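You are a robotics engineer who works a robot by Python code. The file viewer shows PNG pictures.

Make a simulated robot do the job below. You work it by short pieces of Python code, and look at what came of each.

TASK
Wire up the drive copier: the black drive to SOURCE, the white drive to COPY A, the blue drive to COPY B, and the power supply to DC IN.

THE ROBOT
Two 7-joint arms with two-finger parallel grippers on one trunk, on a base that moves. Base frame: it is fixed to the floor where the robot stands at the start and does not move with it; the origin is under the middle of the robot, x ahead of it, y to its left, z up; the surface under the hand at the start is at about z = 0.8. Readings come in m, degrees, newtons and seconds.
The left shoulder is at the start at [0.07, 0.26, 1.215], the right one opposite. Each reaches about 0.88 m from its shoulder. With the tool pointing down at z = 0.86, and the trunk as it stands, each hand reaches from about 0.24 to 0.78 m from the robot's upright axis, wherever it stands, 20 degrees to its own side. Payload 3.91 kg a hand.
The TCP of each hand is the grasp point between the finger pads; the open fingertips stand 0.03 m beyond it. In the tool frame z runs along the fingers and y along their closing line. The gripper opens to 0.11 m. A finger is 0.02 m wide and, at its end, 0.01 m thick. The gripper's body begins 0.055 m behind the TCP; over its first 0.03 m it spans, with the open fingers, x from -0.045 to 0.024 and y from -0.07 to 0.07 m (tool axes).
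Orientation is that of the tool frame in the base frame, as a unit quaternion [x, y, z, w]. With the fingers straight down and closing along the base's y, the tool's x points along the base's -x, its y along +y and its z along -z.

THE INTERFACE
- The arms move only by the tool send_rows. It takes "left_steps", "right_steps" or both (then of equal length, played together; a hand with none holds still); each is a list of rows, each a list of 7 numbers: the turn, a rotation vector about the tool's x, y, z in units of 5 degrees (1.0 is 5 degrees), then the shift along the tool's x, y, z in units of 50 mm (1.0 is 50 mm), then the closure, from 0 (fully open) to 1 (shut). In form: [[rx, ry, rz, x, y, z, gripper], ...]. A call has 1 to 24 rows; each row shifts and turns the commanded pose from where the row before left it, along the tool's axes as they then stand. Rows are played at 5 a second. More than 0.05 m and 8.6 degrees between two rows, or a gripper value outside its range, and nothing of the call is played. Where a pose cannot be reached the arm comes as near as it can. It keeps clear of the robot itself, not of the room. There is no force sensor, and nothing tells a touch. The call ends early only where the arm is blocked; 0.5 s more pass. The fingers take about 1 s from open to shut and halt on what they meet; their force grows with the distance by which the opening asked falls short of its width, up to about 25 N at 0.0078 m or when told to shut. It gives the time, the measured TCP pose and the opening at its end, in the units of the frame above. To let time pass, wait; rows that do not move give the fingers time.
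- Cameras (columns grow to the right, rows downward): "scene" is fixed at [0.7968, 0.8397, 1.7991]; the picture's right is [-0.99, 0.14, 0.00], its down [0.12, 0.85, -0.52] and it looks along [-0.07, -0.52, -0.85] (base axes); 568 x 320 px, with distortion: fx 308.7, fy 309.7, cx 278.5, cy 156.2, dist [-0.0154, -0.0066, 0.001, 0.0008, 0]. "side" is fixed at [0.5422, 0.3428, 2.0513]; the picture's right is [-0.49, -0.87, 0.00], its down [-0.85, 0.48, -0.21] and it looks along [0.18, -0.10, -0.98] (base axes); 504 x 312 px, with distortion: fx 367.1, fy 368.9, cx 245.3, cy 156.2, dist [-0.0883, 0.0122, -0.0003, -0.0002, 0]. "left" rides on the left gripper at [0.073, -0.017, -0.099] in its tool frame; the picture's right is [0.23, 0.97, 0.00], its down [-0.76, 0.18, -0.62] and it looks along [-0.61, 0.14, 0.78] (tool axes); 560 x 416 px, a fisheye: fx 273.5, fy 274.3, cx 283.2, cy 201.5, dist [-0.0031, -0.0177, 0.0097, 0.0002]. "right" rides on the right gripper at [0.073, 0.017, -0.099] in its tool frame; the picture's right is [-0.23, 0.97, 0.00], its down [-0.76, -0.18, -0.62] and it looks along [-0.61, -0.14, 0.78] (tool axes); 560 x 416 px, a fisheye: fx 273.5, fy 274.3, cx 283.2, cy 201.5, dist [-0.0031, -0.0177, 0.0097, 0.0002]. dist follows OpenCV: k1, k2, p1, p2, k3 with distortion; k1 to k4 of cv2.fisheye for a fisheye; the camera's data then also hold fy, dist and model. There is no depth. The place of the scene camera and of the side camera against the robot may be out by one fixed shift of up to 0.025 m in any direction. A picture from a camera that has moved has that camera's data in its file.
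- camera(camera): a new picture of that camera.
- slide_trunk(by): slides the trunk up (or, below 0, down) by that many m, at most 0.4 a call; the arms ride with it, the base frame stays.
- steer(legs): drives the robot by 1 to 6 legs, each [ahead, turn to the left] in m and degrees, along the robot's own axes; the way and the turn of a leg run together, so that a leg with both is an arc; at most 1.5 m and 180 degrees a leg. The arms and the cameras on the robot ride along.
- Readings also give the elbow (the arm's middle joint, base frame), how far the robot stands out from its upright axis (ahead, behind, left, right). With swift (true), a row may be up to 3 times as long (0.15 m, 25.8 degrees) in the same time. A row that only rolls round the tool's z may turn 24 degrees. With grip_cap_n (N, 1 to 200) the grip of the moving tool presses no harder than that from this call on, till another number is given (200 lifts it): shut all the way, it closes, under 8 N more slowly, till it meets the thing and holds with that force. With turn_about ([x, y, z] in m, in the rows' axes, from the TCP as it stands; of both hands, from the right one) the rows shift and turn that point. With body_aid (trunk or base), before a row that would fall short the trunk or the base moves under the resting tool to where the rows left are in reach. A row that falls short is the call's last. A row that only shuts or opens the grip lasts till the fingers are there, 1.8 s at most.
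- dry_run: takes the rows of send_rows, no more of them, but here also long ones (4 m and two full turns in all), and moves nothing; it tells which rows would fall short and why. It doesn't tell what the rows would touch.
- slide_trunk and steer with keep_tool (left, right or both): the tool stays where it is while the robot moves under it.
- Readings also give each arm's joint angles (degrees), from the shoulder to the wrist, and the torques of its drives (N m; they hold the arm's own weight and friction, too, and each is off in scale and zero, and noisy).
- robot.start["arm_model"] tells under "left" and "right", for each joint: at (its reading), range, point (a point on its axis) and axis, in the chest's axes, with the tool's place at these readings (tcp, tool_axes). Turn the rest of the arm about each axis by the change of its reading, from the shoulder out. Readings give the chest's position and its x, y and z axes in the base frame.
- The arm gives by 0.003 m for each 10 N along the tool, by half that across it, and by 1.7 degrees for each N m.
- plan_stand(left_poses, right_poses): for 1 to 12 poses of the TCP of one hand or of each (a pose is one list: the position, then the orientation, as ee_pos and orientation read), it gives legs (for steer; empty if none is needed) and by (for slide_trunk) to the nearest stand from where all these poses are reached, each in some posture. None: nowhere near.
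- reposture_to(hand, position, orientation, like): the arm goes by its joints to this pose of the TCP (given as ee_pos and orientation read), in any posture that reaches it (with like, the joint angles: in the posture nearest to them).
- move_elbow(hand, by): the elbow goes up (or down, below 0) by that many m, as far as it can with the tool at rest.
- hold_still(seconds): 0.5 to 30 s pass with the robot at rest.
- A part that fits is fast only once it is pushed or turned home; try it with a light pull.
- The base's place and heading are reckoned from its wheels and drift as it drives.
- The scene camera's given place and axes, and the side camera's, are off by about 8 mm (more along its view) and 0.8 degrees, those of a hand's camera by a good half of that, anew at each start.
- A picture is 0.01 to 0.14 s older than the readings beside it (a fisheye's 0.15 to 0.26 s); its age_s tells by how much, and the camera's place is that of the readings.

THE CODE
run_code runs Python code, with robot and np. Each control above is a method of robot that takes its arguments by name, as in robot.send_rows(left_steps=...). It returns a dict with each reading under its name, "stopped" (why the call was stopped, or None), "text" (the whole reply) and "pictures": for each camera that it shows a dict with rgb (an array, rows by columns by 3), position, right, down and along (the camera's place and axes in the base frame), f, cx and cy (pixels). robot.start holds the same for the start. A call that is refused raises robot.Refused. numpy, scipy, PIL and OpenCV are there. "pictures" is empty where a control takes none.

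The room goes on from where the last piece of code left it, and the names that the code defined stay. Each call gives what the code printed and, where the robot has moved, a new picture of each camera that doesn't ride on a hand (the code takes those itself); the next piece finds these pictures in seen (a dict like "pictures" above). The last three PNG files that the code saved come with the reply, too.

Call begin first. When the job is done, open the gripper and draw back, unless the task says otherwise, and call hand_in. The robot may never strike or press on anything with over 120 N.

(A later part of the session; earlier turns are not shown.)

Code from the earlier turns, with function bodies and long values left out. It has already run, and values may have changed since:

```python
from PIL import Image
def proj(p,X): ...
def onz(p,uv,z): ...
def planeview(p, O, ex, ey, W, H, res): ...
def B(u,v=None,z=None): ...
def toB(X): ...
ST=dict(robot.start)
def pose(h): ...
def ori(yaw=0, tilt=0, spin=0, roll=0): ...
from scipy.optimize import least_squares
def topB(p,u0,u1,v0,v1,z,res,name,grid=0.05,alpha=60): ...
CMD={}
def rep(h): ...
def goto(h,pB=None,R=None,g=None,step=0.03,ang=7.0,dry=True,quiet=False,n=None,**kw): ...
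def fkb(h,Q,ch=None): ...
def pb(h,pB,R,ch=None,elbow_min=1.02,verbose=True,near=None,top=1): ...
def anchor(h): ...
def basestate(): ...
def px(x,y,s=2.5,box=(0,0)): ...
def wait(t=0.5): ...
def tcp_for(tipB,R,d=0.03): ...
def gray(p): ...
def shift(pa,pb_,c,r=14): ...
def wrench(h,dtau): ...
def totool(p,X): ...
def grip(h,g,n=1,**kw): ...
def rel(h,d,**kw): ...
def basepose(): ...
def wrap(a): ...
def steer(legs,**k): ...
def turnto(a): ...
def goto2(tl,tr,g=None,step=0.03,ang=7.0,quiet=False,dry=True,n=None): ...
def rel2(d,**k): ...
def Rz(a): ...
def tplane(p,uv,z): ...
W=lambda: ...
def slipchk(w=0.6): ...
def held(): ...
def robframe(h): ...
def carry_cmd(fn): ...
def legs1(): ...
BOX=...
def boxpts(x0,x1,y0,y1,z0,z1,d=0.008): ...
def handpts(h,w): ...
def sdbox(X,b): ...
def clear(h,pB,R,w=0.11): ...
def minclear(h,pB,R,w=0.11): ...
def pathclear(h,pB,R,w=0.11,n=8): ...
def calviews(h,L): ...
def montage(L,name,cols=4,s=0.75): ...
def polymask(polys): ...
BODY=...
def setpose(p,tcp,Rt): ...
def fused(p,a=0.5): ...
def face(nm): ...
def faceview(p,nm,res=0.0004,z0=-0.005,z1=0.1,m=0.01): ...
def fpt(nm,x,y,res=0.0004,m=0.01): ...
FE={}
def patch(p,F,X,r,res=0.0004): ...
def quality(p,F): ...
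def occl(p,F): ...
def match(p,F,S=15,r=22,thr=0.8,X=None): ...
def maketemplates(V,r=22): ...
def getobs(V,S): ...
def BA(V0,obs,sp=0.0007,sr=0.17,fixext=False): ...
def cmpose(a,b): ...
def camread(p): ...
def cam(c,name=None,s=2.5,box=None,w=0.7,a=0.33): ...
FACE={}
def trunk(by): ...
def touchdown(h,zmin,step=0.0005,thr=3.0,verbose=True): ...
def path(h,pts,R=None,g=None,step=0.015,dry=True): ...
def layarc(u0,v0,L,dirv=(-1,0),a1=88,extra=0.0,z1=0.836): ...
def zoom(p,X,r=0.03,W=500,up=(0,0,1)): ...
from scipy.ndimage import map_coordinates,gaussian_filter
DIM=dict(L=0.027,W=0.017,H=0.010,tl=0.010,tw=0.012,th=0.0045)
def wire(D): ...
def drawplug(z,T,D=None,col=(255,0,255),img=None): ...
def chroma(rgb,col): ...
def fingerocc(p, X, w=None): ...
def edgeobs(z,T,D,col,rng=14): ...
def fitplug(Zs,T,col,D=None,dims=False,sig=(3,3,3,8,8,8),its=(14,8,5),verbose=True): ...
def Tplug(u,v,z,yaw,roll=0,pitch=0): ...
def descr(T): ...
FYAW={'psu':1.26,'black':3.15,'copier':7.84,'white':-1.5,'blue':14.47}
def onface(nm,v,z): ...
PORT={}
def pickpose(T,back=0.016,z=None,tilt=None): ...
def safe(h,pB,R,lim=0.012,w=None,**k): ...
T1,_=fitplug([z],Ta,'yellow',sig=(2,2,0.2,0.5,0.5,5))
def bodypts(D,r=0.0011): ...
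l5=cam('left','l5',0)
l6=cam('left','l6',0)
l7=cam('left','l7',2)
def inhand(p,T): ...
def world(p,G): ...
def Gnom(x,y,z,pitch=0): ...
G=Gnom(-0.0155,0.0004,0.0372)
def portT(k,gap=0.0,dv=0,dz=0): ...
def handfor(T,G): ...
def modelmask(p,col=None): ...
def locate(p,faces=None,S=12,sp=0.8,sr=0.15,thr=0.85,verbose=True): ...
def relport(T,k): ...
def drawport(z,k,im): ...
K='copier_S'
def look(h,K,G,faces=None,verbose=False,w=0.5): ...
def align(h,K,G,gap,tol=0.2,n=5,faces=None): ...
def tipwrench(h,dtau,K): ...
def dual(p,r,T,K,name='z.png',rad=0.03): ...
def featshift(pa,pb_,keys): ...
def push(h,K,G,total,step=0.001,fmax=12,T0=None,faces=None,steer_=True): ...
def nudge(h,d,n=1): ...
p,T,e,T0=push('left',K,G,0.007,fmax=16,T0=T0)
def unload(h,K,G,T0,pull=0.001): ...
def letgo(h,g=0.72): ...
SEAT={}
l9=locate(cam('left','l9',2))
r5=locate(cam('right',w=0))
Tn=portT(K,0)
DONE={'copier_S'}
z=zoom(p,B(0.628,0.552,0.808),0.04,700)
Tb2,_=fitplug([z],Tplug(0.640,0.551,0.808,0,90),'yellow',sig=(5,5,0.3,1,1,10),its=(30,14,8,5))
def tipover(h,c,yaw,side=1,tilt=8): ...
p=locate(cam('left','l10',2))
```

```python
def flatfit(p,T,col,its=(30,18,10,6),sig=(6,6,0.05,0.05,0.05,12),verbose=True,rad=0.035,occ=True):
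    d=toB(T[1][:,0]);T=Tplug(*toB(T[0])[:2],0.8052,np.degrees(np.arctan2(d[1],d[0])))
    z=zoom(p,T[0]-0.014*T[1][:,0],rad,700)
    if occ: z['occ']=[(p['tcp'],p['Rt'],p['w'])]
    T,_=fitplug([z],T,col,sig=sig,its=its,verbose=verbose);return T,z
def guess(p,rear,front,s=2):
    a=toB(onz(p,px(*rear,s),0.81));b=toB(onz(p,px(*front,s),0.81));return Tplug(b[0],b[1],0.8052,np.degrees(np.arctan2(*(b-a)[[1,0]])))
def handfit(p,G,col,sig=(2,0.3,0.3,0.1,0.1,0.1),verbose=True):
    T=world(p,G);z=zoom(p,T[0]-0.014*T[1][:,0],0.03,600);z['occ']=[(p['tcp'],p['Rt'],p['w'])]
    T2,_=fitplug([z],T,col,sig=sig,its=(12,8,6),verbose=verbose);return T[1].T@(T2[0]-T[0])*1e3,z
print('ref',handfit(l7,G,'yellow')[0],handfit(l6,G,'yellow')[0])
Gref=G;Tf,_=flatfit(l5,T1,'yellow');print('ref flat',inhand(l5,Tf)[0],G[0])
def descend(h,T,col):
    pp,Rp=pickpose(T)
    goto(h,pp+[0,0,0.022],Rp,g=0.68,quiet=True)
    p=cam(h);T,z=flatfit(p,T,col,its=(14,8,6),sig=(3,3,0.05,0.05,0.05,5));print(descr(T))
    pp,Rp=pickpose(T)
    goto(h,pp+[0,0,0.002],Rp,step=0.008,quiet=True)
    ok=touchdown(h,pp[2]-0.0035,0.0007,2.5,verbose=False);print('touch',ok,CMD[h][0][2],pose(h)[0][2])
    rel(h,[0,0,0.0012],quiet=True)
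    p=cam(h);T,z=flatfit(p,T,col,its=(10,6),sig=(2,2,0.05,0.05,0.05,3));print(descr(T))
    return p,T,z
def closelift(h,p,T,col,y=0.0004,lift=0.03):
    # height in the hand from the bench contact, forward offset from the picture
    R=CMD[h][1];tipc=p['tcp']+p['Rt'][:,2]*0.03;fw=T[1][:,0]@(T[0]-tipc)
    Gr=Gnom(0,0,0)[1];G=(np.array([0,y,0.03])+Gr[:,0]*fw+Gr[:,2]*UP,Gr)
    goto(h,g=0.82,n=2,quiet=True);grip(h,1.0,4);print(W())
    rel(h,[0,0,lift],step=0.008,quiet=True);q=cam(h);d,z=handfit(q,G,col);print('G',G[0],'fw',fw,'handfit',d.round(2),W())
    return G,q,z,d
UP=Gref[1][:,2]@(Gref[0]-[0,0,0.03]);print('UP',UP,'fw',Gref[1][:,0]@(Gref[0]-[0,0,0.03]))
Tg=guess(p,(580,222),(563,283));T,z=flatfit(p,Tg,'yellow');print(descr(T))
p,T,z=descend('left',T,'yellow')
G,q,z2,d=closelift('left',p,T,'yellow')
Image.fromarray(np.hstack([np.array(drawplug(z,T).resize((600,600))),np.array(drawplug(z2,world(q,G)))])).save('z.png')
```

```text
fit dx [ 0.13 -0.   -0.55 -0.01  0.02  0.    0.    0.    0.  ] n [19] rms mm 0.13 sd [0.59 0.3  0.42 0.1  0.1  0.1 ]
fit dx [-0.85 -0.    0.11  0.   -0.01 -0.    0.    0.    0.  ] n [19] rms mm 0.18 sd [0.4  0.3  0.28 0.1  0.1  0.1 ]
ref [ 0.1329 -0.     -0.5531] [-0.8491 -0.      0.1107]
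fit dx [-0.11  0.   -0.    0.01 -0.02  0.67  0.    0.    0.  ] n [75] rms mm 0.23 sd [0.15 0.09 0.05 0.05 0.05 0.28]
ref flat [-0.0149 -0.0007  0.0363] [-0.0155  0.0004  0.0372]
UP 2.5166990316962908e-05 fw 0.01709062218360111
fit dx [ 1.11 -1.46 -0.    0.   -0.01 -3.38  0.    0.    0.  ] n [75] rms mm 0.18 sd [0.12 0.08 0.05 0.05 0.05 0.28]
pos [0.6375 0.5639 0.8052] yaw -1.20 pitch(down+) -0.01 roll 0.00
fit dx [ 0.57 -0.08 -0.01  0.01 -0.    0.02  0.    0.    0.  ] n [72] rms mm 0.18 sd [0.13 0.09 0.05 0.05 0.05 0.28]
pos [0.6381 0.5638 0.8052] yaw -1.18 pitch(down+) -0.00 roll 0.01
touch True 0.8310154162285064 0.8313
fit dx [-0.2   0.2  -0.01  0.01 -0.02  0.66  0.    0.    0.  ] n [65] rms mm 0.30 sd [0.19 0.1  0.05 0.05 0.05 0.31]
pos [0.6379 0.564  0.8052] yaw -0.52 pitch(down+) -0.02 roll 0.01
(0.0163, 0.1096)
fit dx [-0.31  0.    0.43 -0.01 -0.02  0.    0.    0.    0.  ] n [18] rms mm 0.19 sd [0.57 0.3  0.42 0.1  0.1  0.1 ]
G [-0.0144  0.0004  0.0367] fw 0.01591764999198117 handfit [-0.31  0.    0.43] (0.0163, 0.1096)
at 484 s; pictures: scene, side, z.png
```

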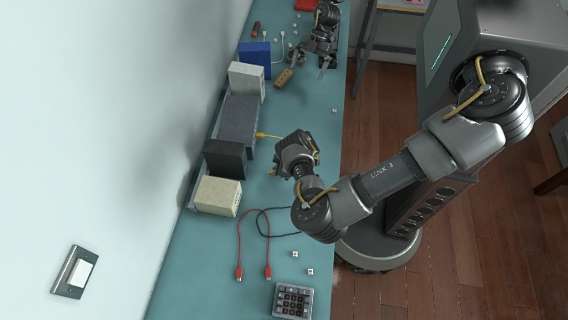

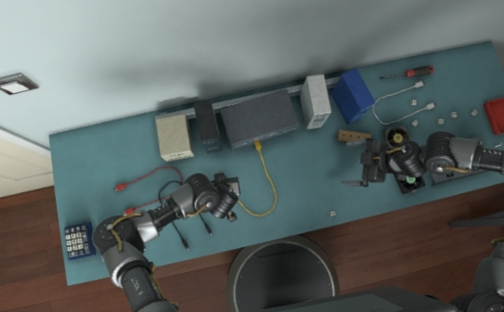

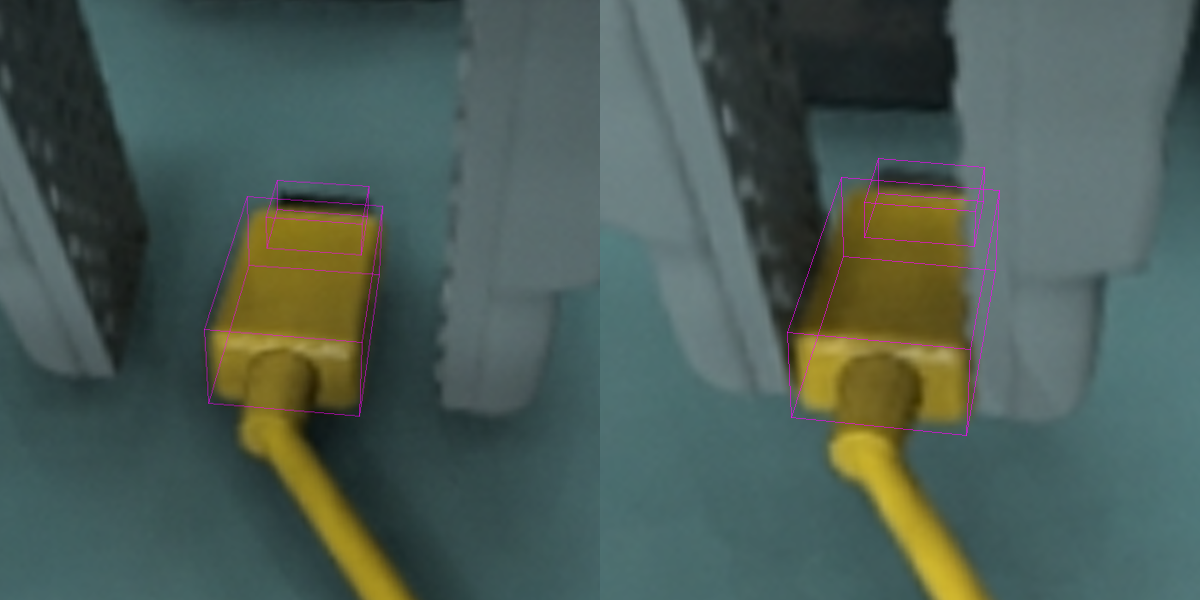

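```python
def sideoffset(q,G,col,verbose=True):
    # lateral centre of the plug's rear face between its two side edges
    T=world(q,G);res=0.0001
    img=planeview(q,T[0]-T[1][:,0]*(DIM['L']-0.0005)+T[1][:,1]*0.013+T[1][:,2]*0.006,-T[1][:,1],-T[1][:,2],261,121,res)
    c=gaussian_filter(chroma(img,col),1.5)[45:85].mean(0);g=np.gradient(c)
    def pk(g,lo,hi):
        k=lo+g[lo:hi].argmax();sl=np.arange(k-10,k+11);w=np.maximum(g[sl]-0.4*g[k],0);return sl@w/w.sum()
    a=pk(g,20,80);b=pk(-g,180,240)
    if verbose: print('edges',a,b,'width',(b-a)*.1)
    return (130-(a+b)/2)*res,img
o0,im0=sideoffset(l7,Gref,'yellow');o1,im1=sideoffset(q,G,'yellow');print(o0,o1)
G=(G[0]+G[1][:,1]*(o1-o0),G[1]);print(G[0])
K='black_P'
print(clear('left',*handfor(portT(K,0),G),0.016))
pi_,Ri=handfor(portT(K,DIM['tl']+0.008),G)
goto('left',[0.62,0.567,pi_[2]],Ri,step=0.012,quiet=True);goto('left',pi_,Ri,step=0.012)
look('left',K,G,verbose=True)
p,T,e=align('left',K,G,0.002,tol=0.35,n=4)
dual(p,None,T,K)
```

```text
edges 42.403274366393475 213.55047283656577 width 17.11471984701723
edges 46.74542694196906 215.22465914988348 width 16.847923220791444
0.00020231263985203755 -9.850430459262612e-05
[-0.0144  0.0001  0.0367]
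{'finger': (0.0119, 'black'), 'body': (0.0161, 'black'), 'cam': (0.1015, 'table')}
left at [0.6741 0.5718 0.8723] err mm [-0.2 -0.1  1.1] deg [ 0.24 -0.07  0.21] w 0.0162 q [53.4, 28.0, -84.9, 88.5, -54.0, -51.1, 133.5]
locate left ['psu_P', 'psu_c', 'psu_d', 'psu_e', 'psu_f', 'copier_DC', 'copier_A', 'copier_a', 'copier_b', 'copier_c', 'copier_d', 'copier_e', 'copier_f', 'copier_j', 'copier_k'] corr [-1.12  0.24 -0.15 -0.1   0.01 -0.04] rms px 0.08 sd [0.07 0.1  0.11]
align [-9.21  0.55  0.34] [ 0.1  -0.05  0.1 ]
align [-1.37  0.02 -0.38] [ 0.09 -0.01  0.09]
align [-2.43 -0.1  -0.68] [ 0.09 -0.02  0.11]
align [-2.22 -0.1   0.15] [0.09 0.   0.11]
at 491 s; pictures: scene, side, z.png
```

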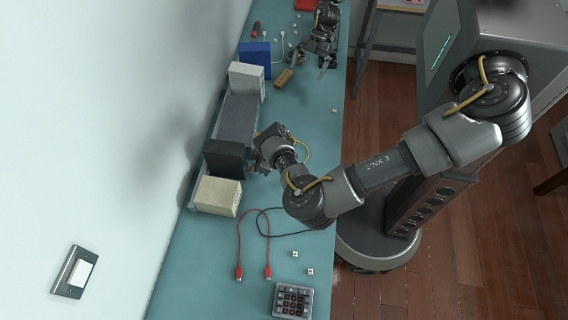

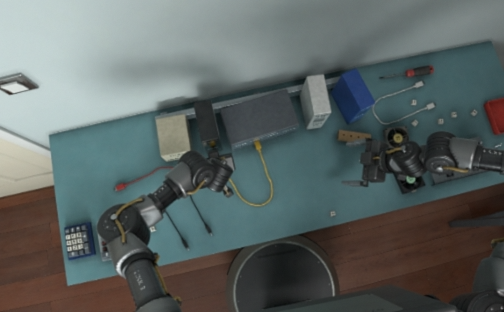

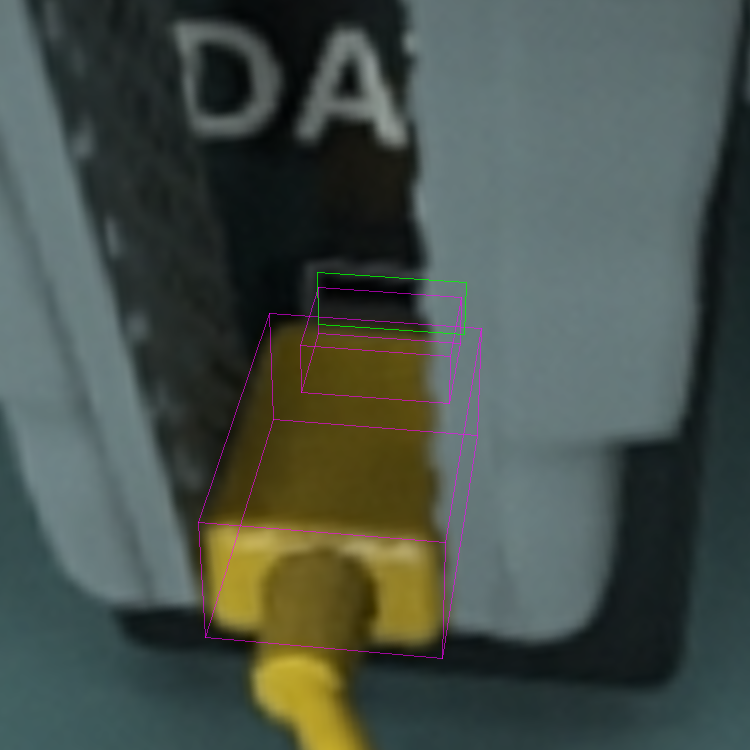

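```python
r6=cam('right','r6',0)
p,T,e,T0=push('left',K,G,0.016,fmax=14)
r7=cam('right','r7',2,w=0)
dual(p,None,T,K)
```

```text
s 1.0 tip [-1.22 -0.1   0.39] ang [ 0.09 -0.03  0.1 ] F [ 1.  -0.4 -2. ] 0.0162 lag 1.2
s 2.0 tip [-0.49  0.03  0.43] ang [0.09 0.   0.1 ] F [ 1.2  0.  -0.6] 0.0162 lag 1.5
s 3.0 tip [0.05 0.02 0.43] ang [0.08 0.03 0.1 ] F [ 1.7 -0.1 -0.3] 0.0162 lag 1.9
s 4.0 tip [ 1.03 -0.01  0.38] ang [ 0.08 -0.04  0.07] F [ 3.3 -0.6 -2.6] 0.0162 lag 2.0
s 5.0 tip [ 1.44 -0.04  0.4 ] ang [0.06 0.01 0.08] F [ 3.7 -0.2 -1.3] 0.0162 lag 2.6
s 6.0 tip [ 2.24 -0.05  0.42] ang [0.03 0.05 0.09] F [ 4.9 -0.2 -1.3] 0.0162 lag 2.7
s 7.0 tip [ 2.59 -0.04  0.42] ang [-0.02  0.11  0.09] F [ 6.4 -0.1 -2.4] 0.0162 lag 3.4
s 8.0 tip [ 2.71 -0.04  0.41] ang [-0.04  0.17  0.1 ] F [ 7.3 -0.3 -2.9] 0.0162 lag 4.2
s 9.0 tip [ 3.16 -0.01  0.42] ang [-0.12  0.36  0.12] F [ 8.1  0.7 -0.6] 0.0162 lag 4.7
s 10.0 tip [ 3.64 -0.03  0.4 ] ang [0.   0.31 0.2 ] F [ 8.9  0.2 -1.8] 0.0162 lag 5.2
s 11.0 tip [ 4.03 -0.03  0.43] ang [-0.08  0.53  0.24] F [10.5 -0.5 -0.6] 0.0162 lag 5.7
s 12.0 tip [ 6.92 -0.12  0.43] ang [-0.05  0.38  0.21] F [ 8.1 -0.1 -0. ] 0.0162 lag 3.9
s 13.0 tip [ 6.93 -0.12  0.43] ang [-0.05  0.38  0.21] F [ 8.4 -0.4 -0.6] 0.0162 lag 4.9
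s 14.0 tip [ 8.19 -0.21  0.43] ang [-0.01  0.3   0.21] F [ 9.9 -1.4 -2.7] 0.0162 lag 4.7
s 15.0 tip [ 8.61 -0.32  0.41] ang [-0.04  0.53  0.25] F [11.  -1.4 -1.1] 0.0162 lag 5.1
s 16.0 tip [ 8.63 -0.32  0.41] ang [-0.06  0.55  0.25] F [11.8 -1.2 -2.2] 0.0162 lag 6.1
at 507 s; pictures: scene, side, r7.png, z.png
```

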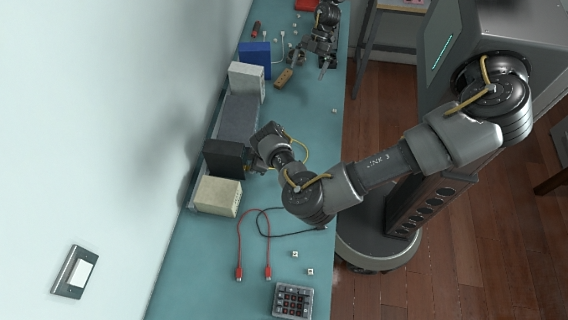

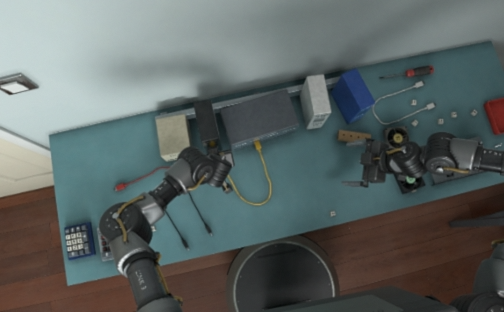

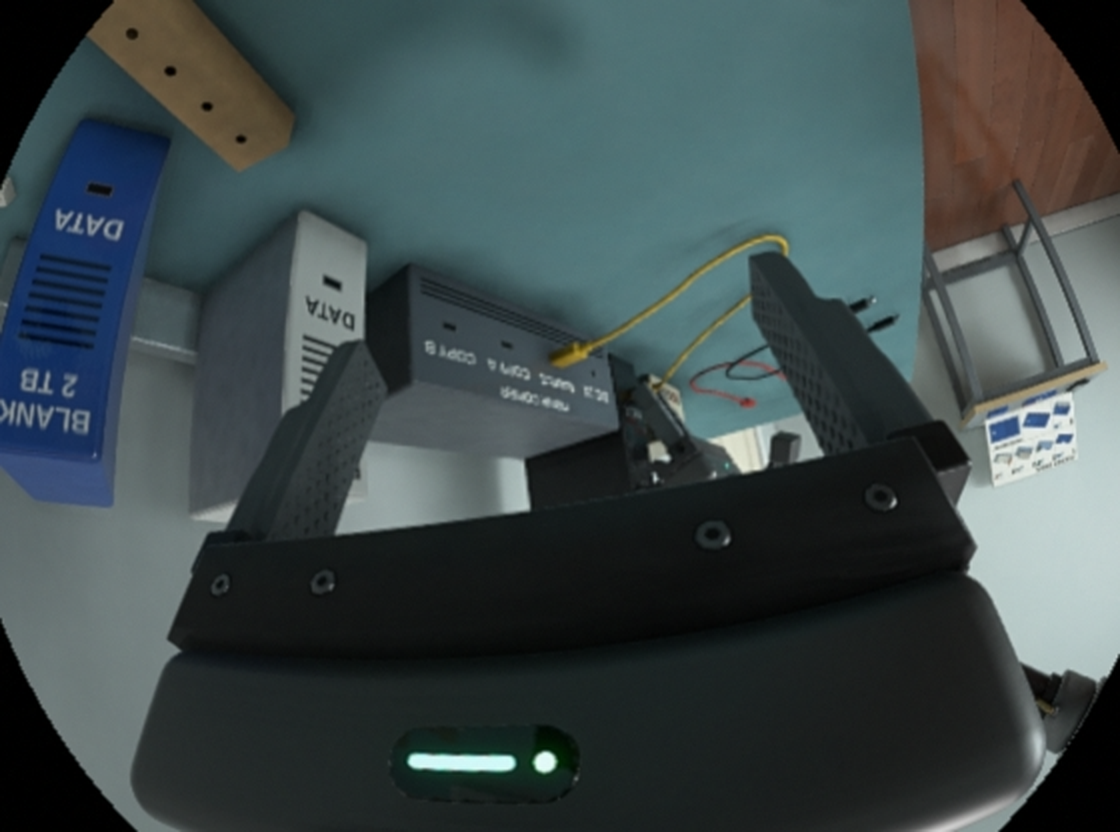

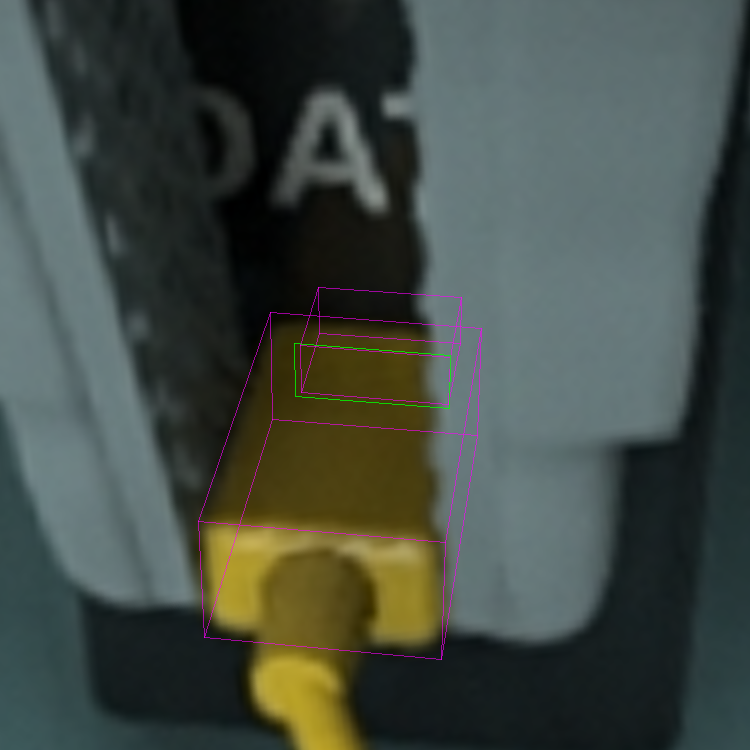

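```python
p,T,e,T0=push('left',K,G,0.004,fmax=16,T0=T0)
SEAT[K]=unload('left',K,G,T0)
letgo('left');DONE.add(K);FE[K]['T']=None
l9=locate(cam('left','l9',2))
def devshift(p,nm):
    out={}
    p=dict(p);p['mask']=modelmask(p)
    for k,F in FE.items():
        if F['face']==nm and F['T'] is not None:
            m=match(p,F,10)
            if m is not None: out[k]=(m[0]-proj(p,F['X'])[0]).round(2)
    return out
safe('left',[0.63,0.64,0.91],ori(-50,35),g=0.3)
l10=locate(cam('left'),['psu','copier']);print(devshift(l10,'black'))
dual(l9,l10,portT(K,0),K)
```

```text
s 1.0 tip [10.24 -0.49  0.4 ] ang [-0.05  0.56  0.22] F [10.8 -0.7  0. ] 0.0162 lag 5.5
s 2.0 tip [10.25 -0.5   0.39] ang [-0.04  0.58  0.21] F [11.1 -0.9 -0.9] 0.0162 lag 6.5
s 3.0 tip [11.63 -0.59  0.35] ang [-0.03  0.6   0.19] F [10.9 -0.4 -0.7] 0.0162 lag 6.1
s 4.0 tip [13.31 -0.32  0.35] ang [-0.11  0.54  0.12] F [11.3 -0.3 -1.7] 0.0162 lag 5.4
tip [13.32 -0.32  0.39] F [ 3.  -0.5  0.4] lag 2.4
tip [13.27 -0.31  0.4 ] F [-1.3 -1.  -1. ] lag 0.3
tip [13.23 -0.31  0.41] F [-4.1  0.8 -1. ] lag -0.5
tip [13.22 -0.3   0.39] F [-2.5 -0.4 -1.3] lag 0.4
left at [0.6848 0.5744 0.889 ] err mm [-2.6  2.2 -0.6] deg [ 0.18 -0.22  0.07] w 0.031 q [55.3, 27.9, -83.7, 88.6, -57.4, -50.1, 135.3]
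locate left ['psu_P', 'psu_a', 'psu_b', 'psu_c', 'psu_d', 'psu_e', 'psu_f', 'copier_DC', 'copier_A', 'copier_a', 'copier_b', 'copier_c', 'copier_d', 'copier_e', 'copier_f', 'copier_g', 'copier_j', 'copier_k'] corr [-0.69  0.43  0.44 -0.07 -0.03 -0.05] rms px 0.06 sd [0.12 0.11 0.1 ]
left at [0.6277 0.6411 0.9111] err mm [-2.3  1.1  1.1] deg [-0.11 -0.08 -0.12] w 0.0767 q [52.6, 52.9, -89.3, 101.7, -27.3, -17.4, 67.5]
locate left ['psu_P', 'psu_a', 'psu_b', 'psu_c', 'psu_d', 'psu_e', 'psu_f', 'copier_DC', 'copier_a'] corr [ 0.02 -0.53 -0.82 -0.01  0.01  0.  ] rms px 0.04 sd [0.26 0.13 0.19]
{}
at 522 s; pictures: scene, side, l9.png, z.png
```

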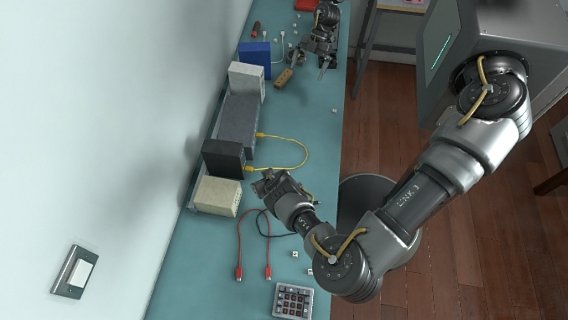

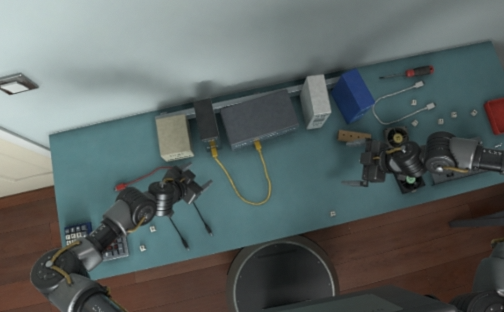

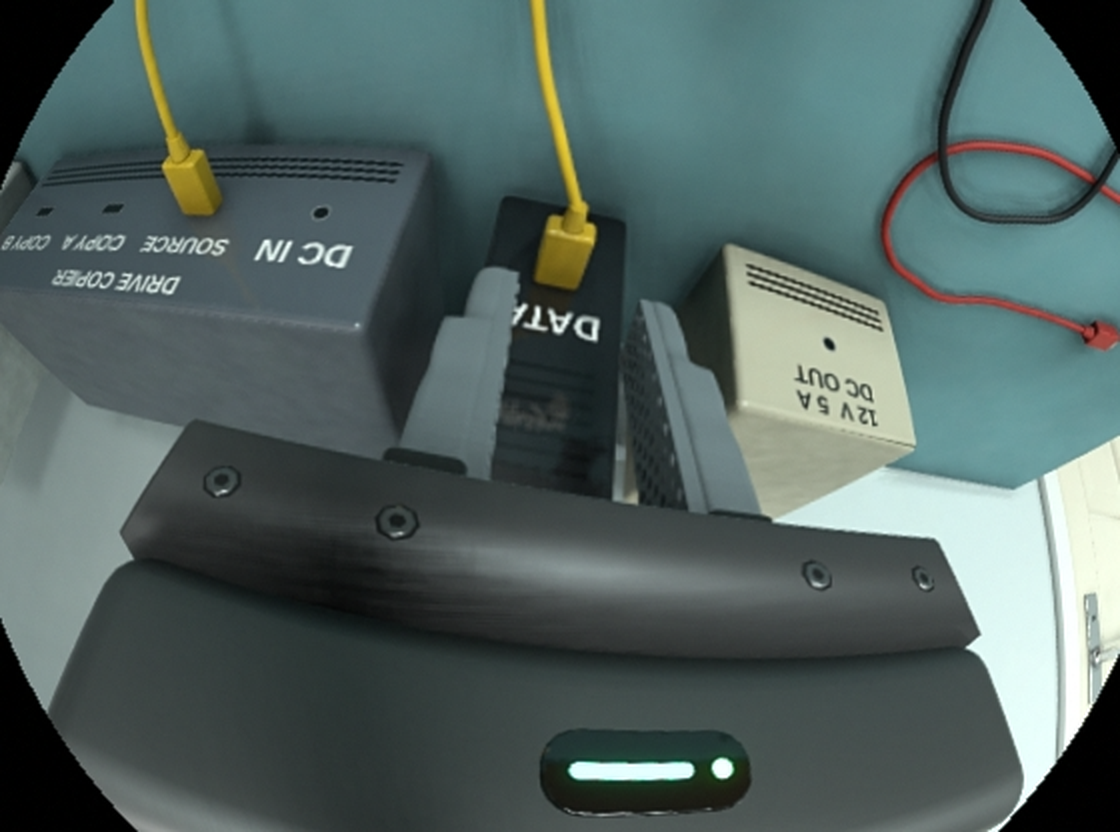

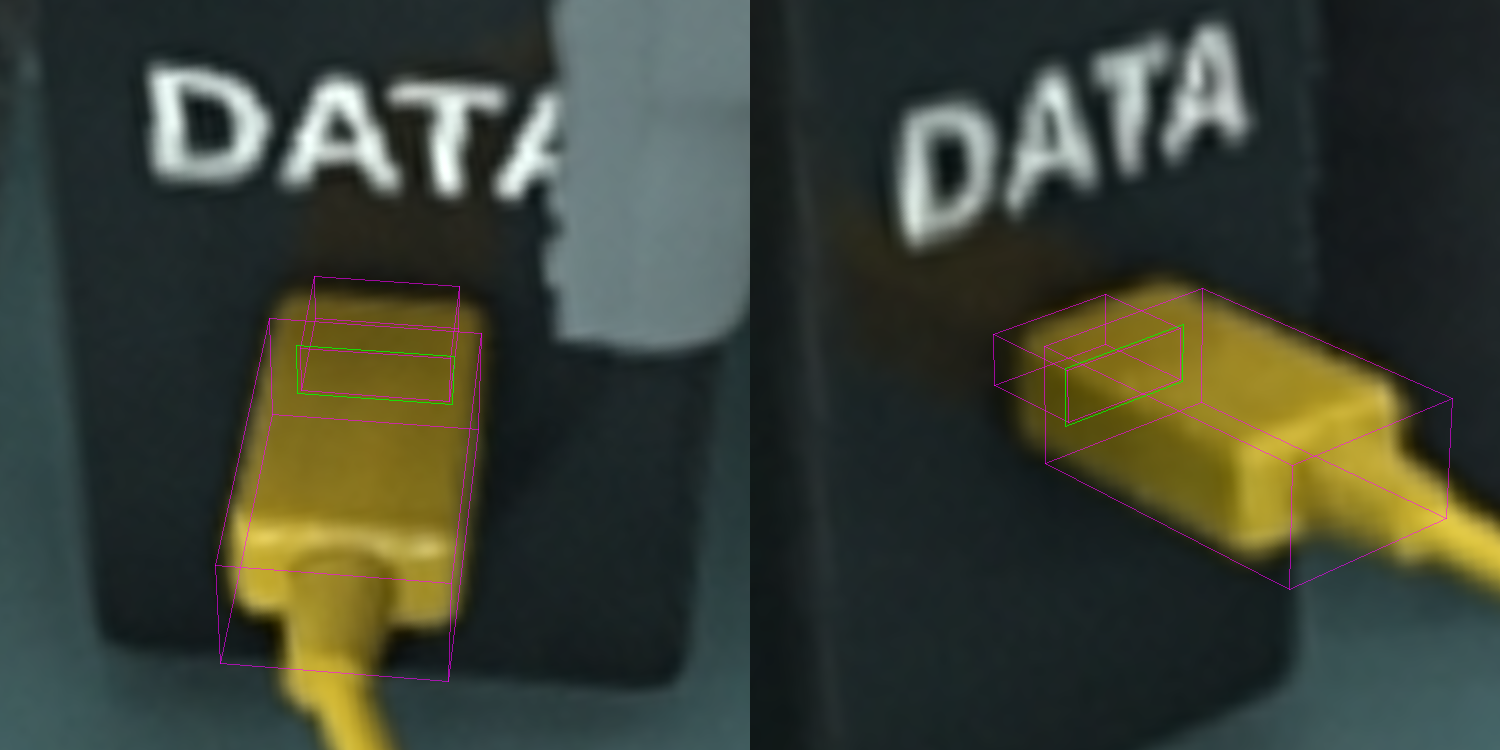

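```python
VV=[l9,l10]
for pB,R in[([0.625,0.66,0.92],ori(-95,25)),([0.66,0.58,0.93],ori(-5,25)),([0.65,0.50,0.92],ori(15,28))]:
    safe('left',pB,R,g=0.0,lim=0.012,quiet=True);VV.append(locate(cam('left'),['psu','copier'],verbose=False))
def refit_device(nm,VV,d0=(0,0,0),commit=True):
    ks=[k for k,F in FE.items() if F['face']==nm];c=np.mean([FE[k]['X'] for k in ks],0)
    def mv(X,x): return c+(X-c)@Rz(x[2]).T+B(x[0],x[1],0)*1e-3
    x=np.array(d0,float)
    for S in(14,5):
        ob=[]
        for p in VV:
            p['mask']=modelmask(p)
            for k in ks:
                if FE[k]['T'] is None: continue
                m=match(p,FE[k],S,X=mv(FE[k]['X'],x),thr=0.8)
                if m is not None: ob.append((p,k,m[0]))
        s=least_squares(lambda x:np.r_[np.concatenate([(proj(p,mv(FE[k]['X'],x))[0]-u)/0.15 for p,k,u in ob]),x/[30,30,3]],x,loss='soft_l1');x=s.x
    print(nm,'moved du,dv,yaw',x.round(2),'n',len(ob),'rms',(0.15*s.fun[:-3].std()).round(2),'sd',np.sqrt(np.diag(np.linalg.inv(s.jac.T@s.jac))).round(2))
    if commit:
        for k in ks:
            FE[k]['X']=mv(FE[k]['X'],x);FE[k]['ex']=Rz(x[2])@FE[k]['ex']
            if k in PORT: PORT[k]=mv(PORT[k],x)
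        FYAW[nm]+=x[2]
        a,b,dep,ht=BOX[nm];BOX[nm]=(tuple(toB(mv(B(*a,0.8),x))[:2]),tuple(toB(mv(B(*b,0.8),x))[:2]),dep,ht)
    return x
# bring the boxes in line with the refined faces first
for nm,(va,vb) in dict(psu=(0.6455,0.746),black=(0.547,0.602),copier=(0.283,0.515),white=(0.1915,0.2465),blue=(0.046,0.099)).items():
    BOX[nm]=((np.polyval(FACE[nm],va),va),(np.polyval(FACE[nm],vb),vb),BOX[nm][2],BOX[nm][3])
refit_device('black',VV,(4.5,0,0))
def seatcheck(K,VV,col,name='z.png'):
    T=portT(K,0);Zs=[]
    for p in VV:
        z=zoom(p,T[0]-0.01*T[1][:,0],0.028,450);z['occ']=[(p['tcp'],p['Rt'],p['w'])]
        u=proj(p,T[0]-0.014*T[1][:,0])[0].round().astype(int)
        if 0<=u[0]<560 and 0<=u[1]<416 and polymask([BODY[p['hand']]])[u[1],u[0]]: Zs.append(z)
    T2,_=fitplug(Zs,T,col,sig=(3,1,1,1,2,2),its=(12,8,5));print(K,'shoulder vs face mm',(T[1].T@(T2[0]-T[0])*1e3).round(2))
    return [np.array(drawplug(z,T)) for z in Zs]
o1=seatcheck('black_P',VV[1:],'yellow');o2=seatcheck('copier_S',[VV[0]]+VV[2:],'yellow')
def grid(rows,name):
    n=max(len(r) for r in rows);Image.fromarray(np.vstack([np.hstack(r+[np.zeros_like(rows[0][0])]*(n-len(r))) for r in rows])).save(name)
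grid([o1,o2],'z.png')
```

```text
DRY: left hand would fall short: row 3 (row 3: joint 5, 7 at its end (1 is at the shoulder); short by 0.009 m and 2.0 degrees; another posture of the arm reaches the last pose; with body_aid the robot looks for a place from which the rows are in reach)
Traceback (most recent call last):
  File "code80", line 4, in <module>
    safe('left',pB,R,g=0.0,lim=0.012,quiet=True);VV.append(locate(cam('left'),['psu','copier'],verbose=False))
    ~~~~^^^^^^^^^^^^^^^^^^^^^^^^^^^^^^^^^^^^^^^^
  File "code67", line 33, in safe
    return goto(h,pB,R,**k)
  File "code11", line 21, in goto
    print('DRY:',t); raise RuntimeError('unreachable')
                     ^^^^^^^^^^^^^^^^^^^^^^^^^^^^^^^^^
RuntimeError: unreachable
at 528 s; pictures: scene, side
```

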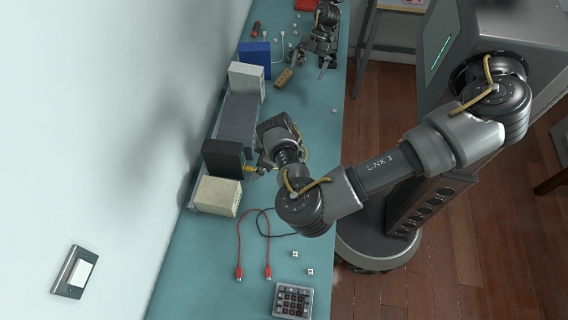

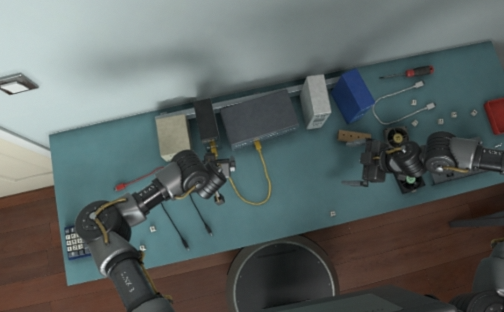

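```python
safe('left',[0.655,0.50,0.92],ori(-12,25),quiet=True);VV.append(locate(cam('left'),['psu','copier'],verbose=False))
def refit_device(nm,VV,d0=(0,0,0),commit=True):
    ks=[k for k,F in FE.items() if F['face']==nm];c=np.mean([FE[k]['X'] for k in ks],0)
    def mv(X,x): return c+(X-c)@Rz(x[2]).T+B(x[0],x[1],0)*1e-3
    x=np.array(d0,float)
    for S in(14,5):
        ob=[]
        for p in VV:
            p['mask']=modelmask(p)
            for k in ks:
                if FE[k]['T'] is None: continue
                m=match(p,FE[k],S,X=mv(FE[k]['X'],x),thr=0.8)
                if m is not None: ob.append((p,k,m[0]))
        s=least_squares(lambda x:np.r_[np.concatenate([(proj(p,mv(FE[k]['X'],x))[0]-u)/0.15 for p,k,u in ob]),x/[30,30,3]],x,loss='soft_l1');x=s.x
    print(nm,'moved du,dv,yaw',x.round(2),'n',len(ob),'rms',(0.15*s.fun[:-3].std()).round(2),'sd',np.sqrt(np.diag(np.linalg.inv(s.jac.T@s.jac))).round(2))
    if commit:
        for k in ks:
            FE[k]['X']=mv(FE[k]['X'],x);FE[k]['ex']=Rz(x[2])@FE[k]['ex']
            if k in PORT: PORT[k]=mv(PORT[k],x)
        FYAW[nm]+=x[2]
        a,b,dep,ht=BOX[nm];BOX[nm]=(tuple(toB(mv(B(*a,0.8),x))[:2]),tuple(toB(mv(B(*b,0.8),x))[:2]),dep,ht)
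    return x
for nm,(va,vb) in dict(psu=(0.6455,0.746),black=(0.547,0.602),copier=(0.283,0.515),white=(0.1915,0.2465),blue=(0.046,0.099)).items():
    BOX[nm]=((np.polyval(FACE[nm],va),va),(np.polyval(FACE[nm],vb),vb),BOX[nm][2],BOX[nm][3])
refit_device('black',VV,(4.5,0,0))
def seatcheck(K,VV,col,name='z.png'):
    T=portT(K,0);Zs=[]
    for p in VV:
        z=zoom(p,T[0]-0.01*T[1][:,0],0.028,450);z['occ']=[(p['tcp'],p['Rt'],p['w'])]
        u=proj(p,T[0]-0.014*T[1][:,0])[0].round().astype(int)
        if 0<=u[0]<560 and 0<=u[1]<416 and polymask([BODY[p['hand']]])[u[1],u[0]]: Zs.append(z)
    T2,_=fitplug(Zs,T,col,sig=(3,1,1,1,2,2),its=(12,8,5));print(K,'shoulder vs face mm',(T[1].T@(T2[0]-T[0])*1e3).round(2))
    return [np.array(drawplug(z,T)) for z in Zs]
o1=seatcheck('black_P',VV[1:],'yellow');o2=seatcheck('copier_S',[VV[0]]+VV[3:]+[r5],'yellow')
def grid(rows,name):
    n=max(len(r) for r in rows);Image.fromarray(np.vstack([np.hstack(r+[np.zeros_like(rows[0][0])]*(n-len(r))) for r in rows])).save(name)
grid([o1,o2],'z.png')
```

```text
black moved du,dv,yaw [ 5.1   0.09 -0.06] n 5 rms 0.05 sd [0.1  0.06 0.54]
fit dx [-0.05 -0.01  1.11 -3.17  0.6  -2.02  0.    0.    0.  ] n [47, 24, 58, 47] rms mm 0.20 sd [0.09 0.09 0.09 0.47 0.27 0.28]
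black_P shoulder vs face mm [-0.05 -0.01  1.11]
fit dx [-1.03  0.44  1.24 -6.32 -1.56 -0.09  0.    0.    0.  ] n [69, 71, 62, 64] rms mm 0.21 sd [0.06 0.08 0.07 0.36 0.25 0.3 ]
copier_S shoulder vs face mm [-1.03  0.44  1.24]
at 530 s; pictures: scene, side, z.png
```

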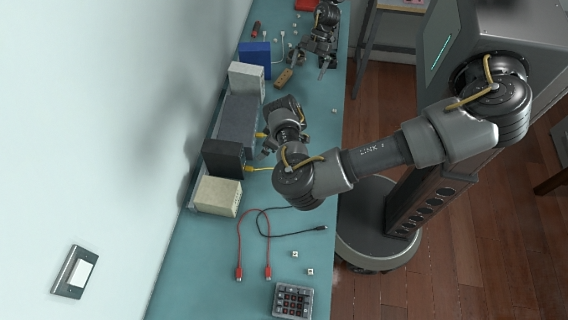

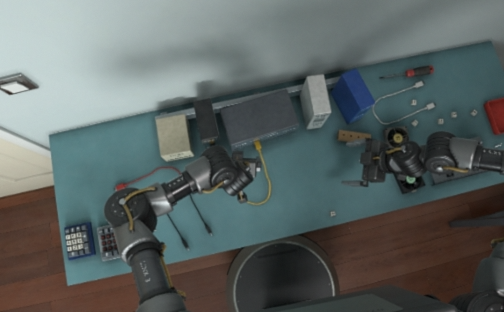

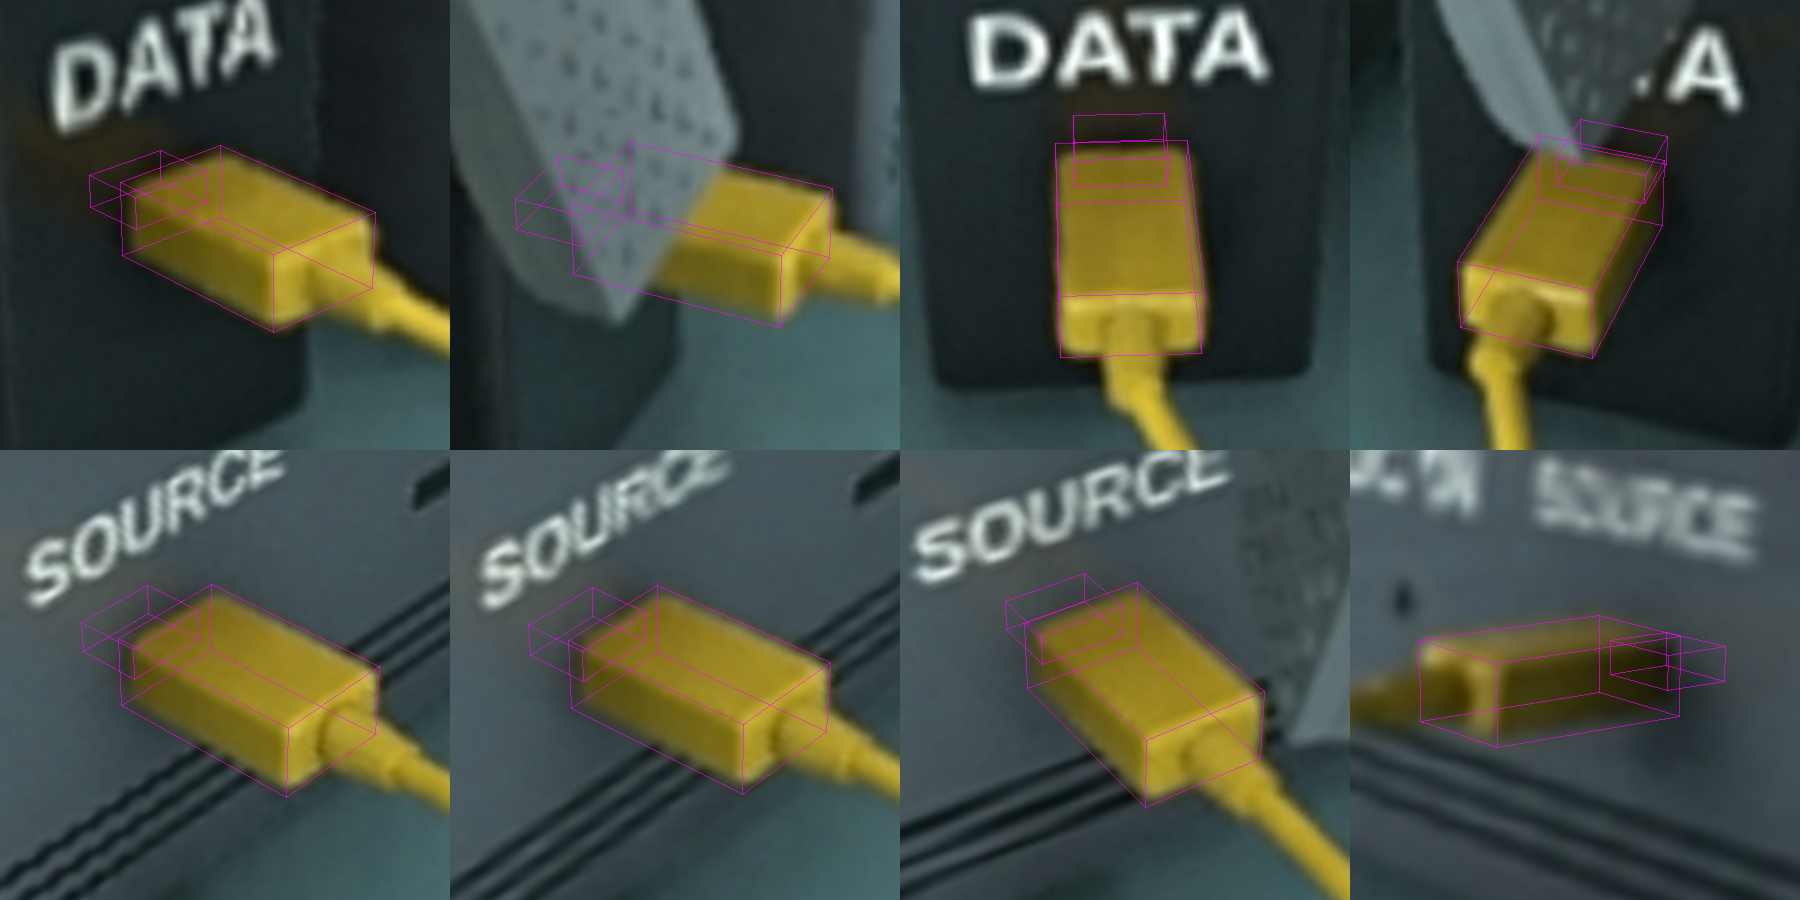

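```python
safe('left',[0.60,0.60,0.96],ori(-40,15),quiet=True)
safe('left',[0.60,0.70,0.98],ori(-75,0),g=0.0)
k1=cam('left','k1',2)
topB(k1,0.38,0.76,0.55,0.85,0.803,0.0004,'k1t',0.02,30);
```

```text
left at [0.5986 0.7    0.9796] err mm [-1.4 -0.  -0.4] deg [-0.09  0.31 -0.18] w 0.1097 q [80.4, 44.3, -103.7, 104.6, -71.9, -11.5, 73.7]
at 534 s; pictures: scene, side, k1.png, k1t.png
```

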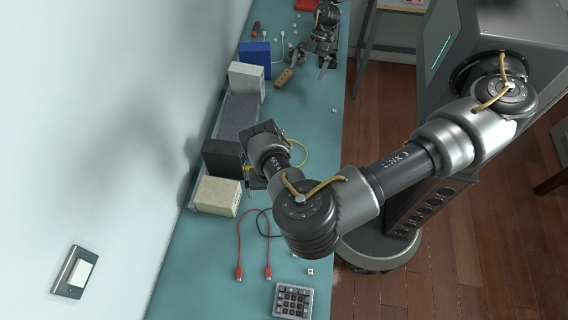

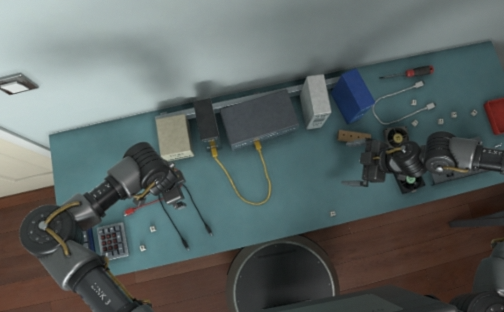

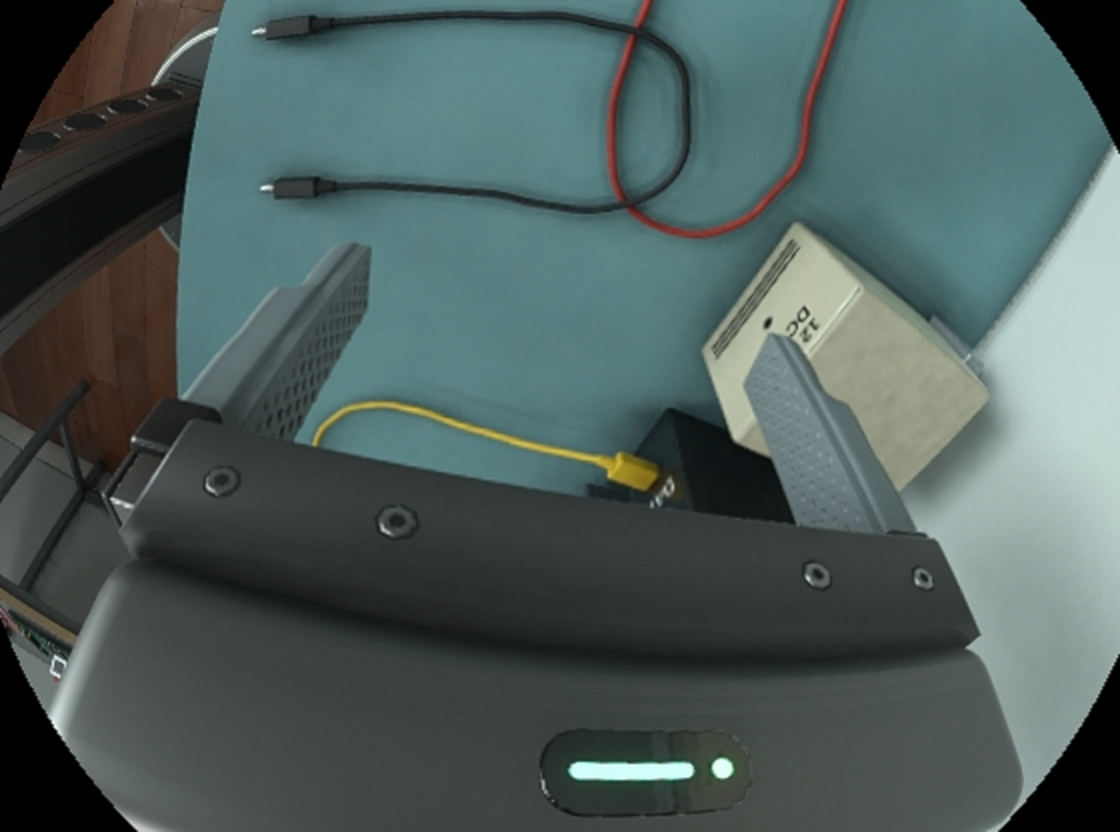

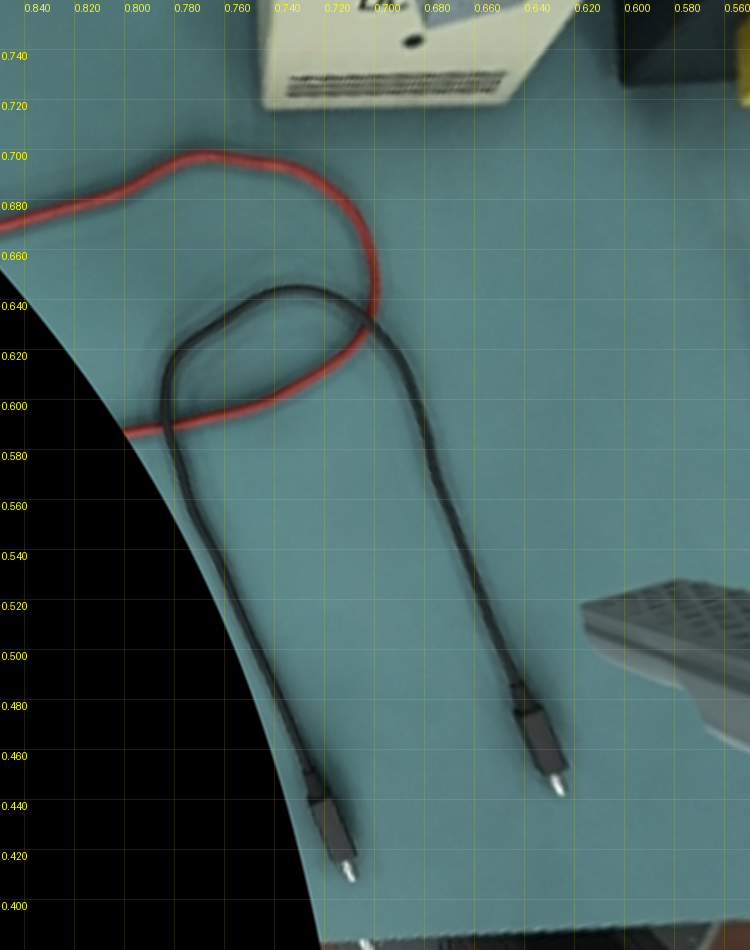

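```python
BOX['psu']=BOX['psu'][:3]+(0.086,)
def pinch(h,uv,yaw,g=0.78):
    R=ori(yaw,0);c=clear(h,[*uv,0.831],R,0.11*(1-g));print(c)
    assert c['body'][0]>0.008 and c['cam'][0]>0.008
    goto(h,[*uv,0.89],R,g=g,quiet=True);goto(h,[*uv,0.834],R,step=0.012,quiet=True)
    ok=touchdown(h,0.828,0.0008,2.5,verbose=False);print('touch',ok,CMD[h][0][2],pose(h)[0][2])
    rel(h,[0,0,0.0014],quiet=True)
    goto(h,g=0.92,n=2,quiet=True);grip(h,1.0,4);print(W())
pinch('left',(0.633,0.763),-58)
goto('left',[0.615,0.755,0.90],step=0.01);print(W())
cam('left','k2',2);
```

```text
{'finger': (0.001, 'table'), 'body': (0.0132, 'psu'), 'cam': (0.0958, 'keypad')}
touch True 0.8283999999999998 0.8299
(0.0031, 0.1096)
left at [0.6129 0.7548 0.9012] err mm [-2.1 -0.2  1.2] deg [0.   0.   0.04] w 0.0031 q [70.7, 46.0, -103.1, 88.8, -62.5, -12.8, 73.0]
(0.0031, 0.1096)
at 545 s; pictures: scene, side, k2.png
```

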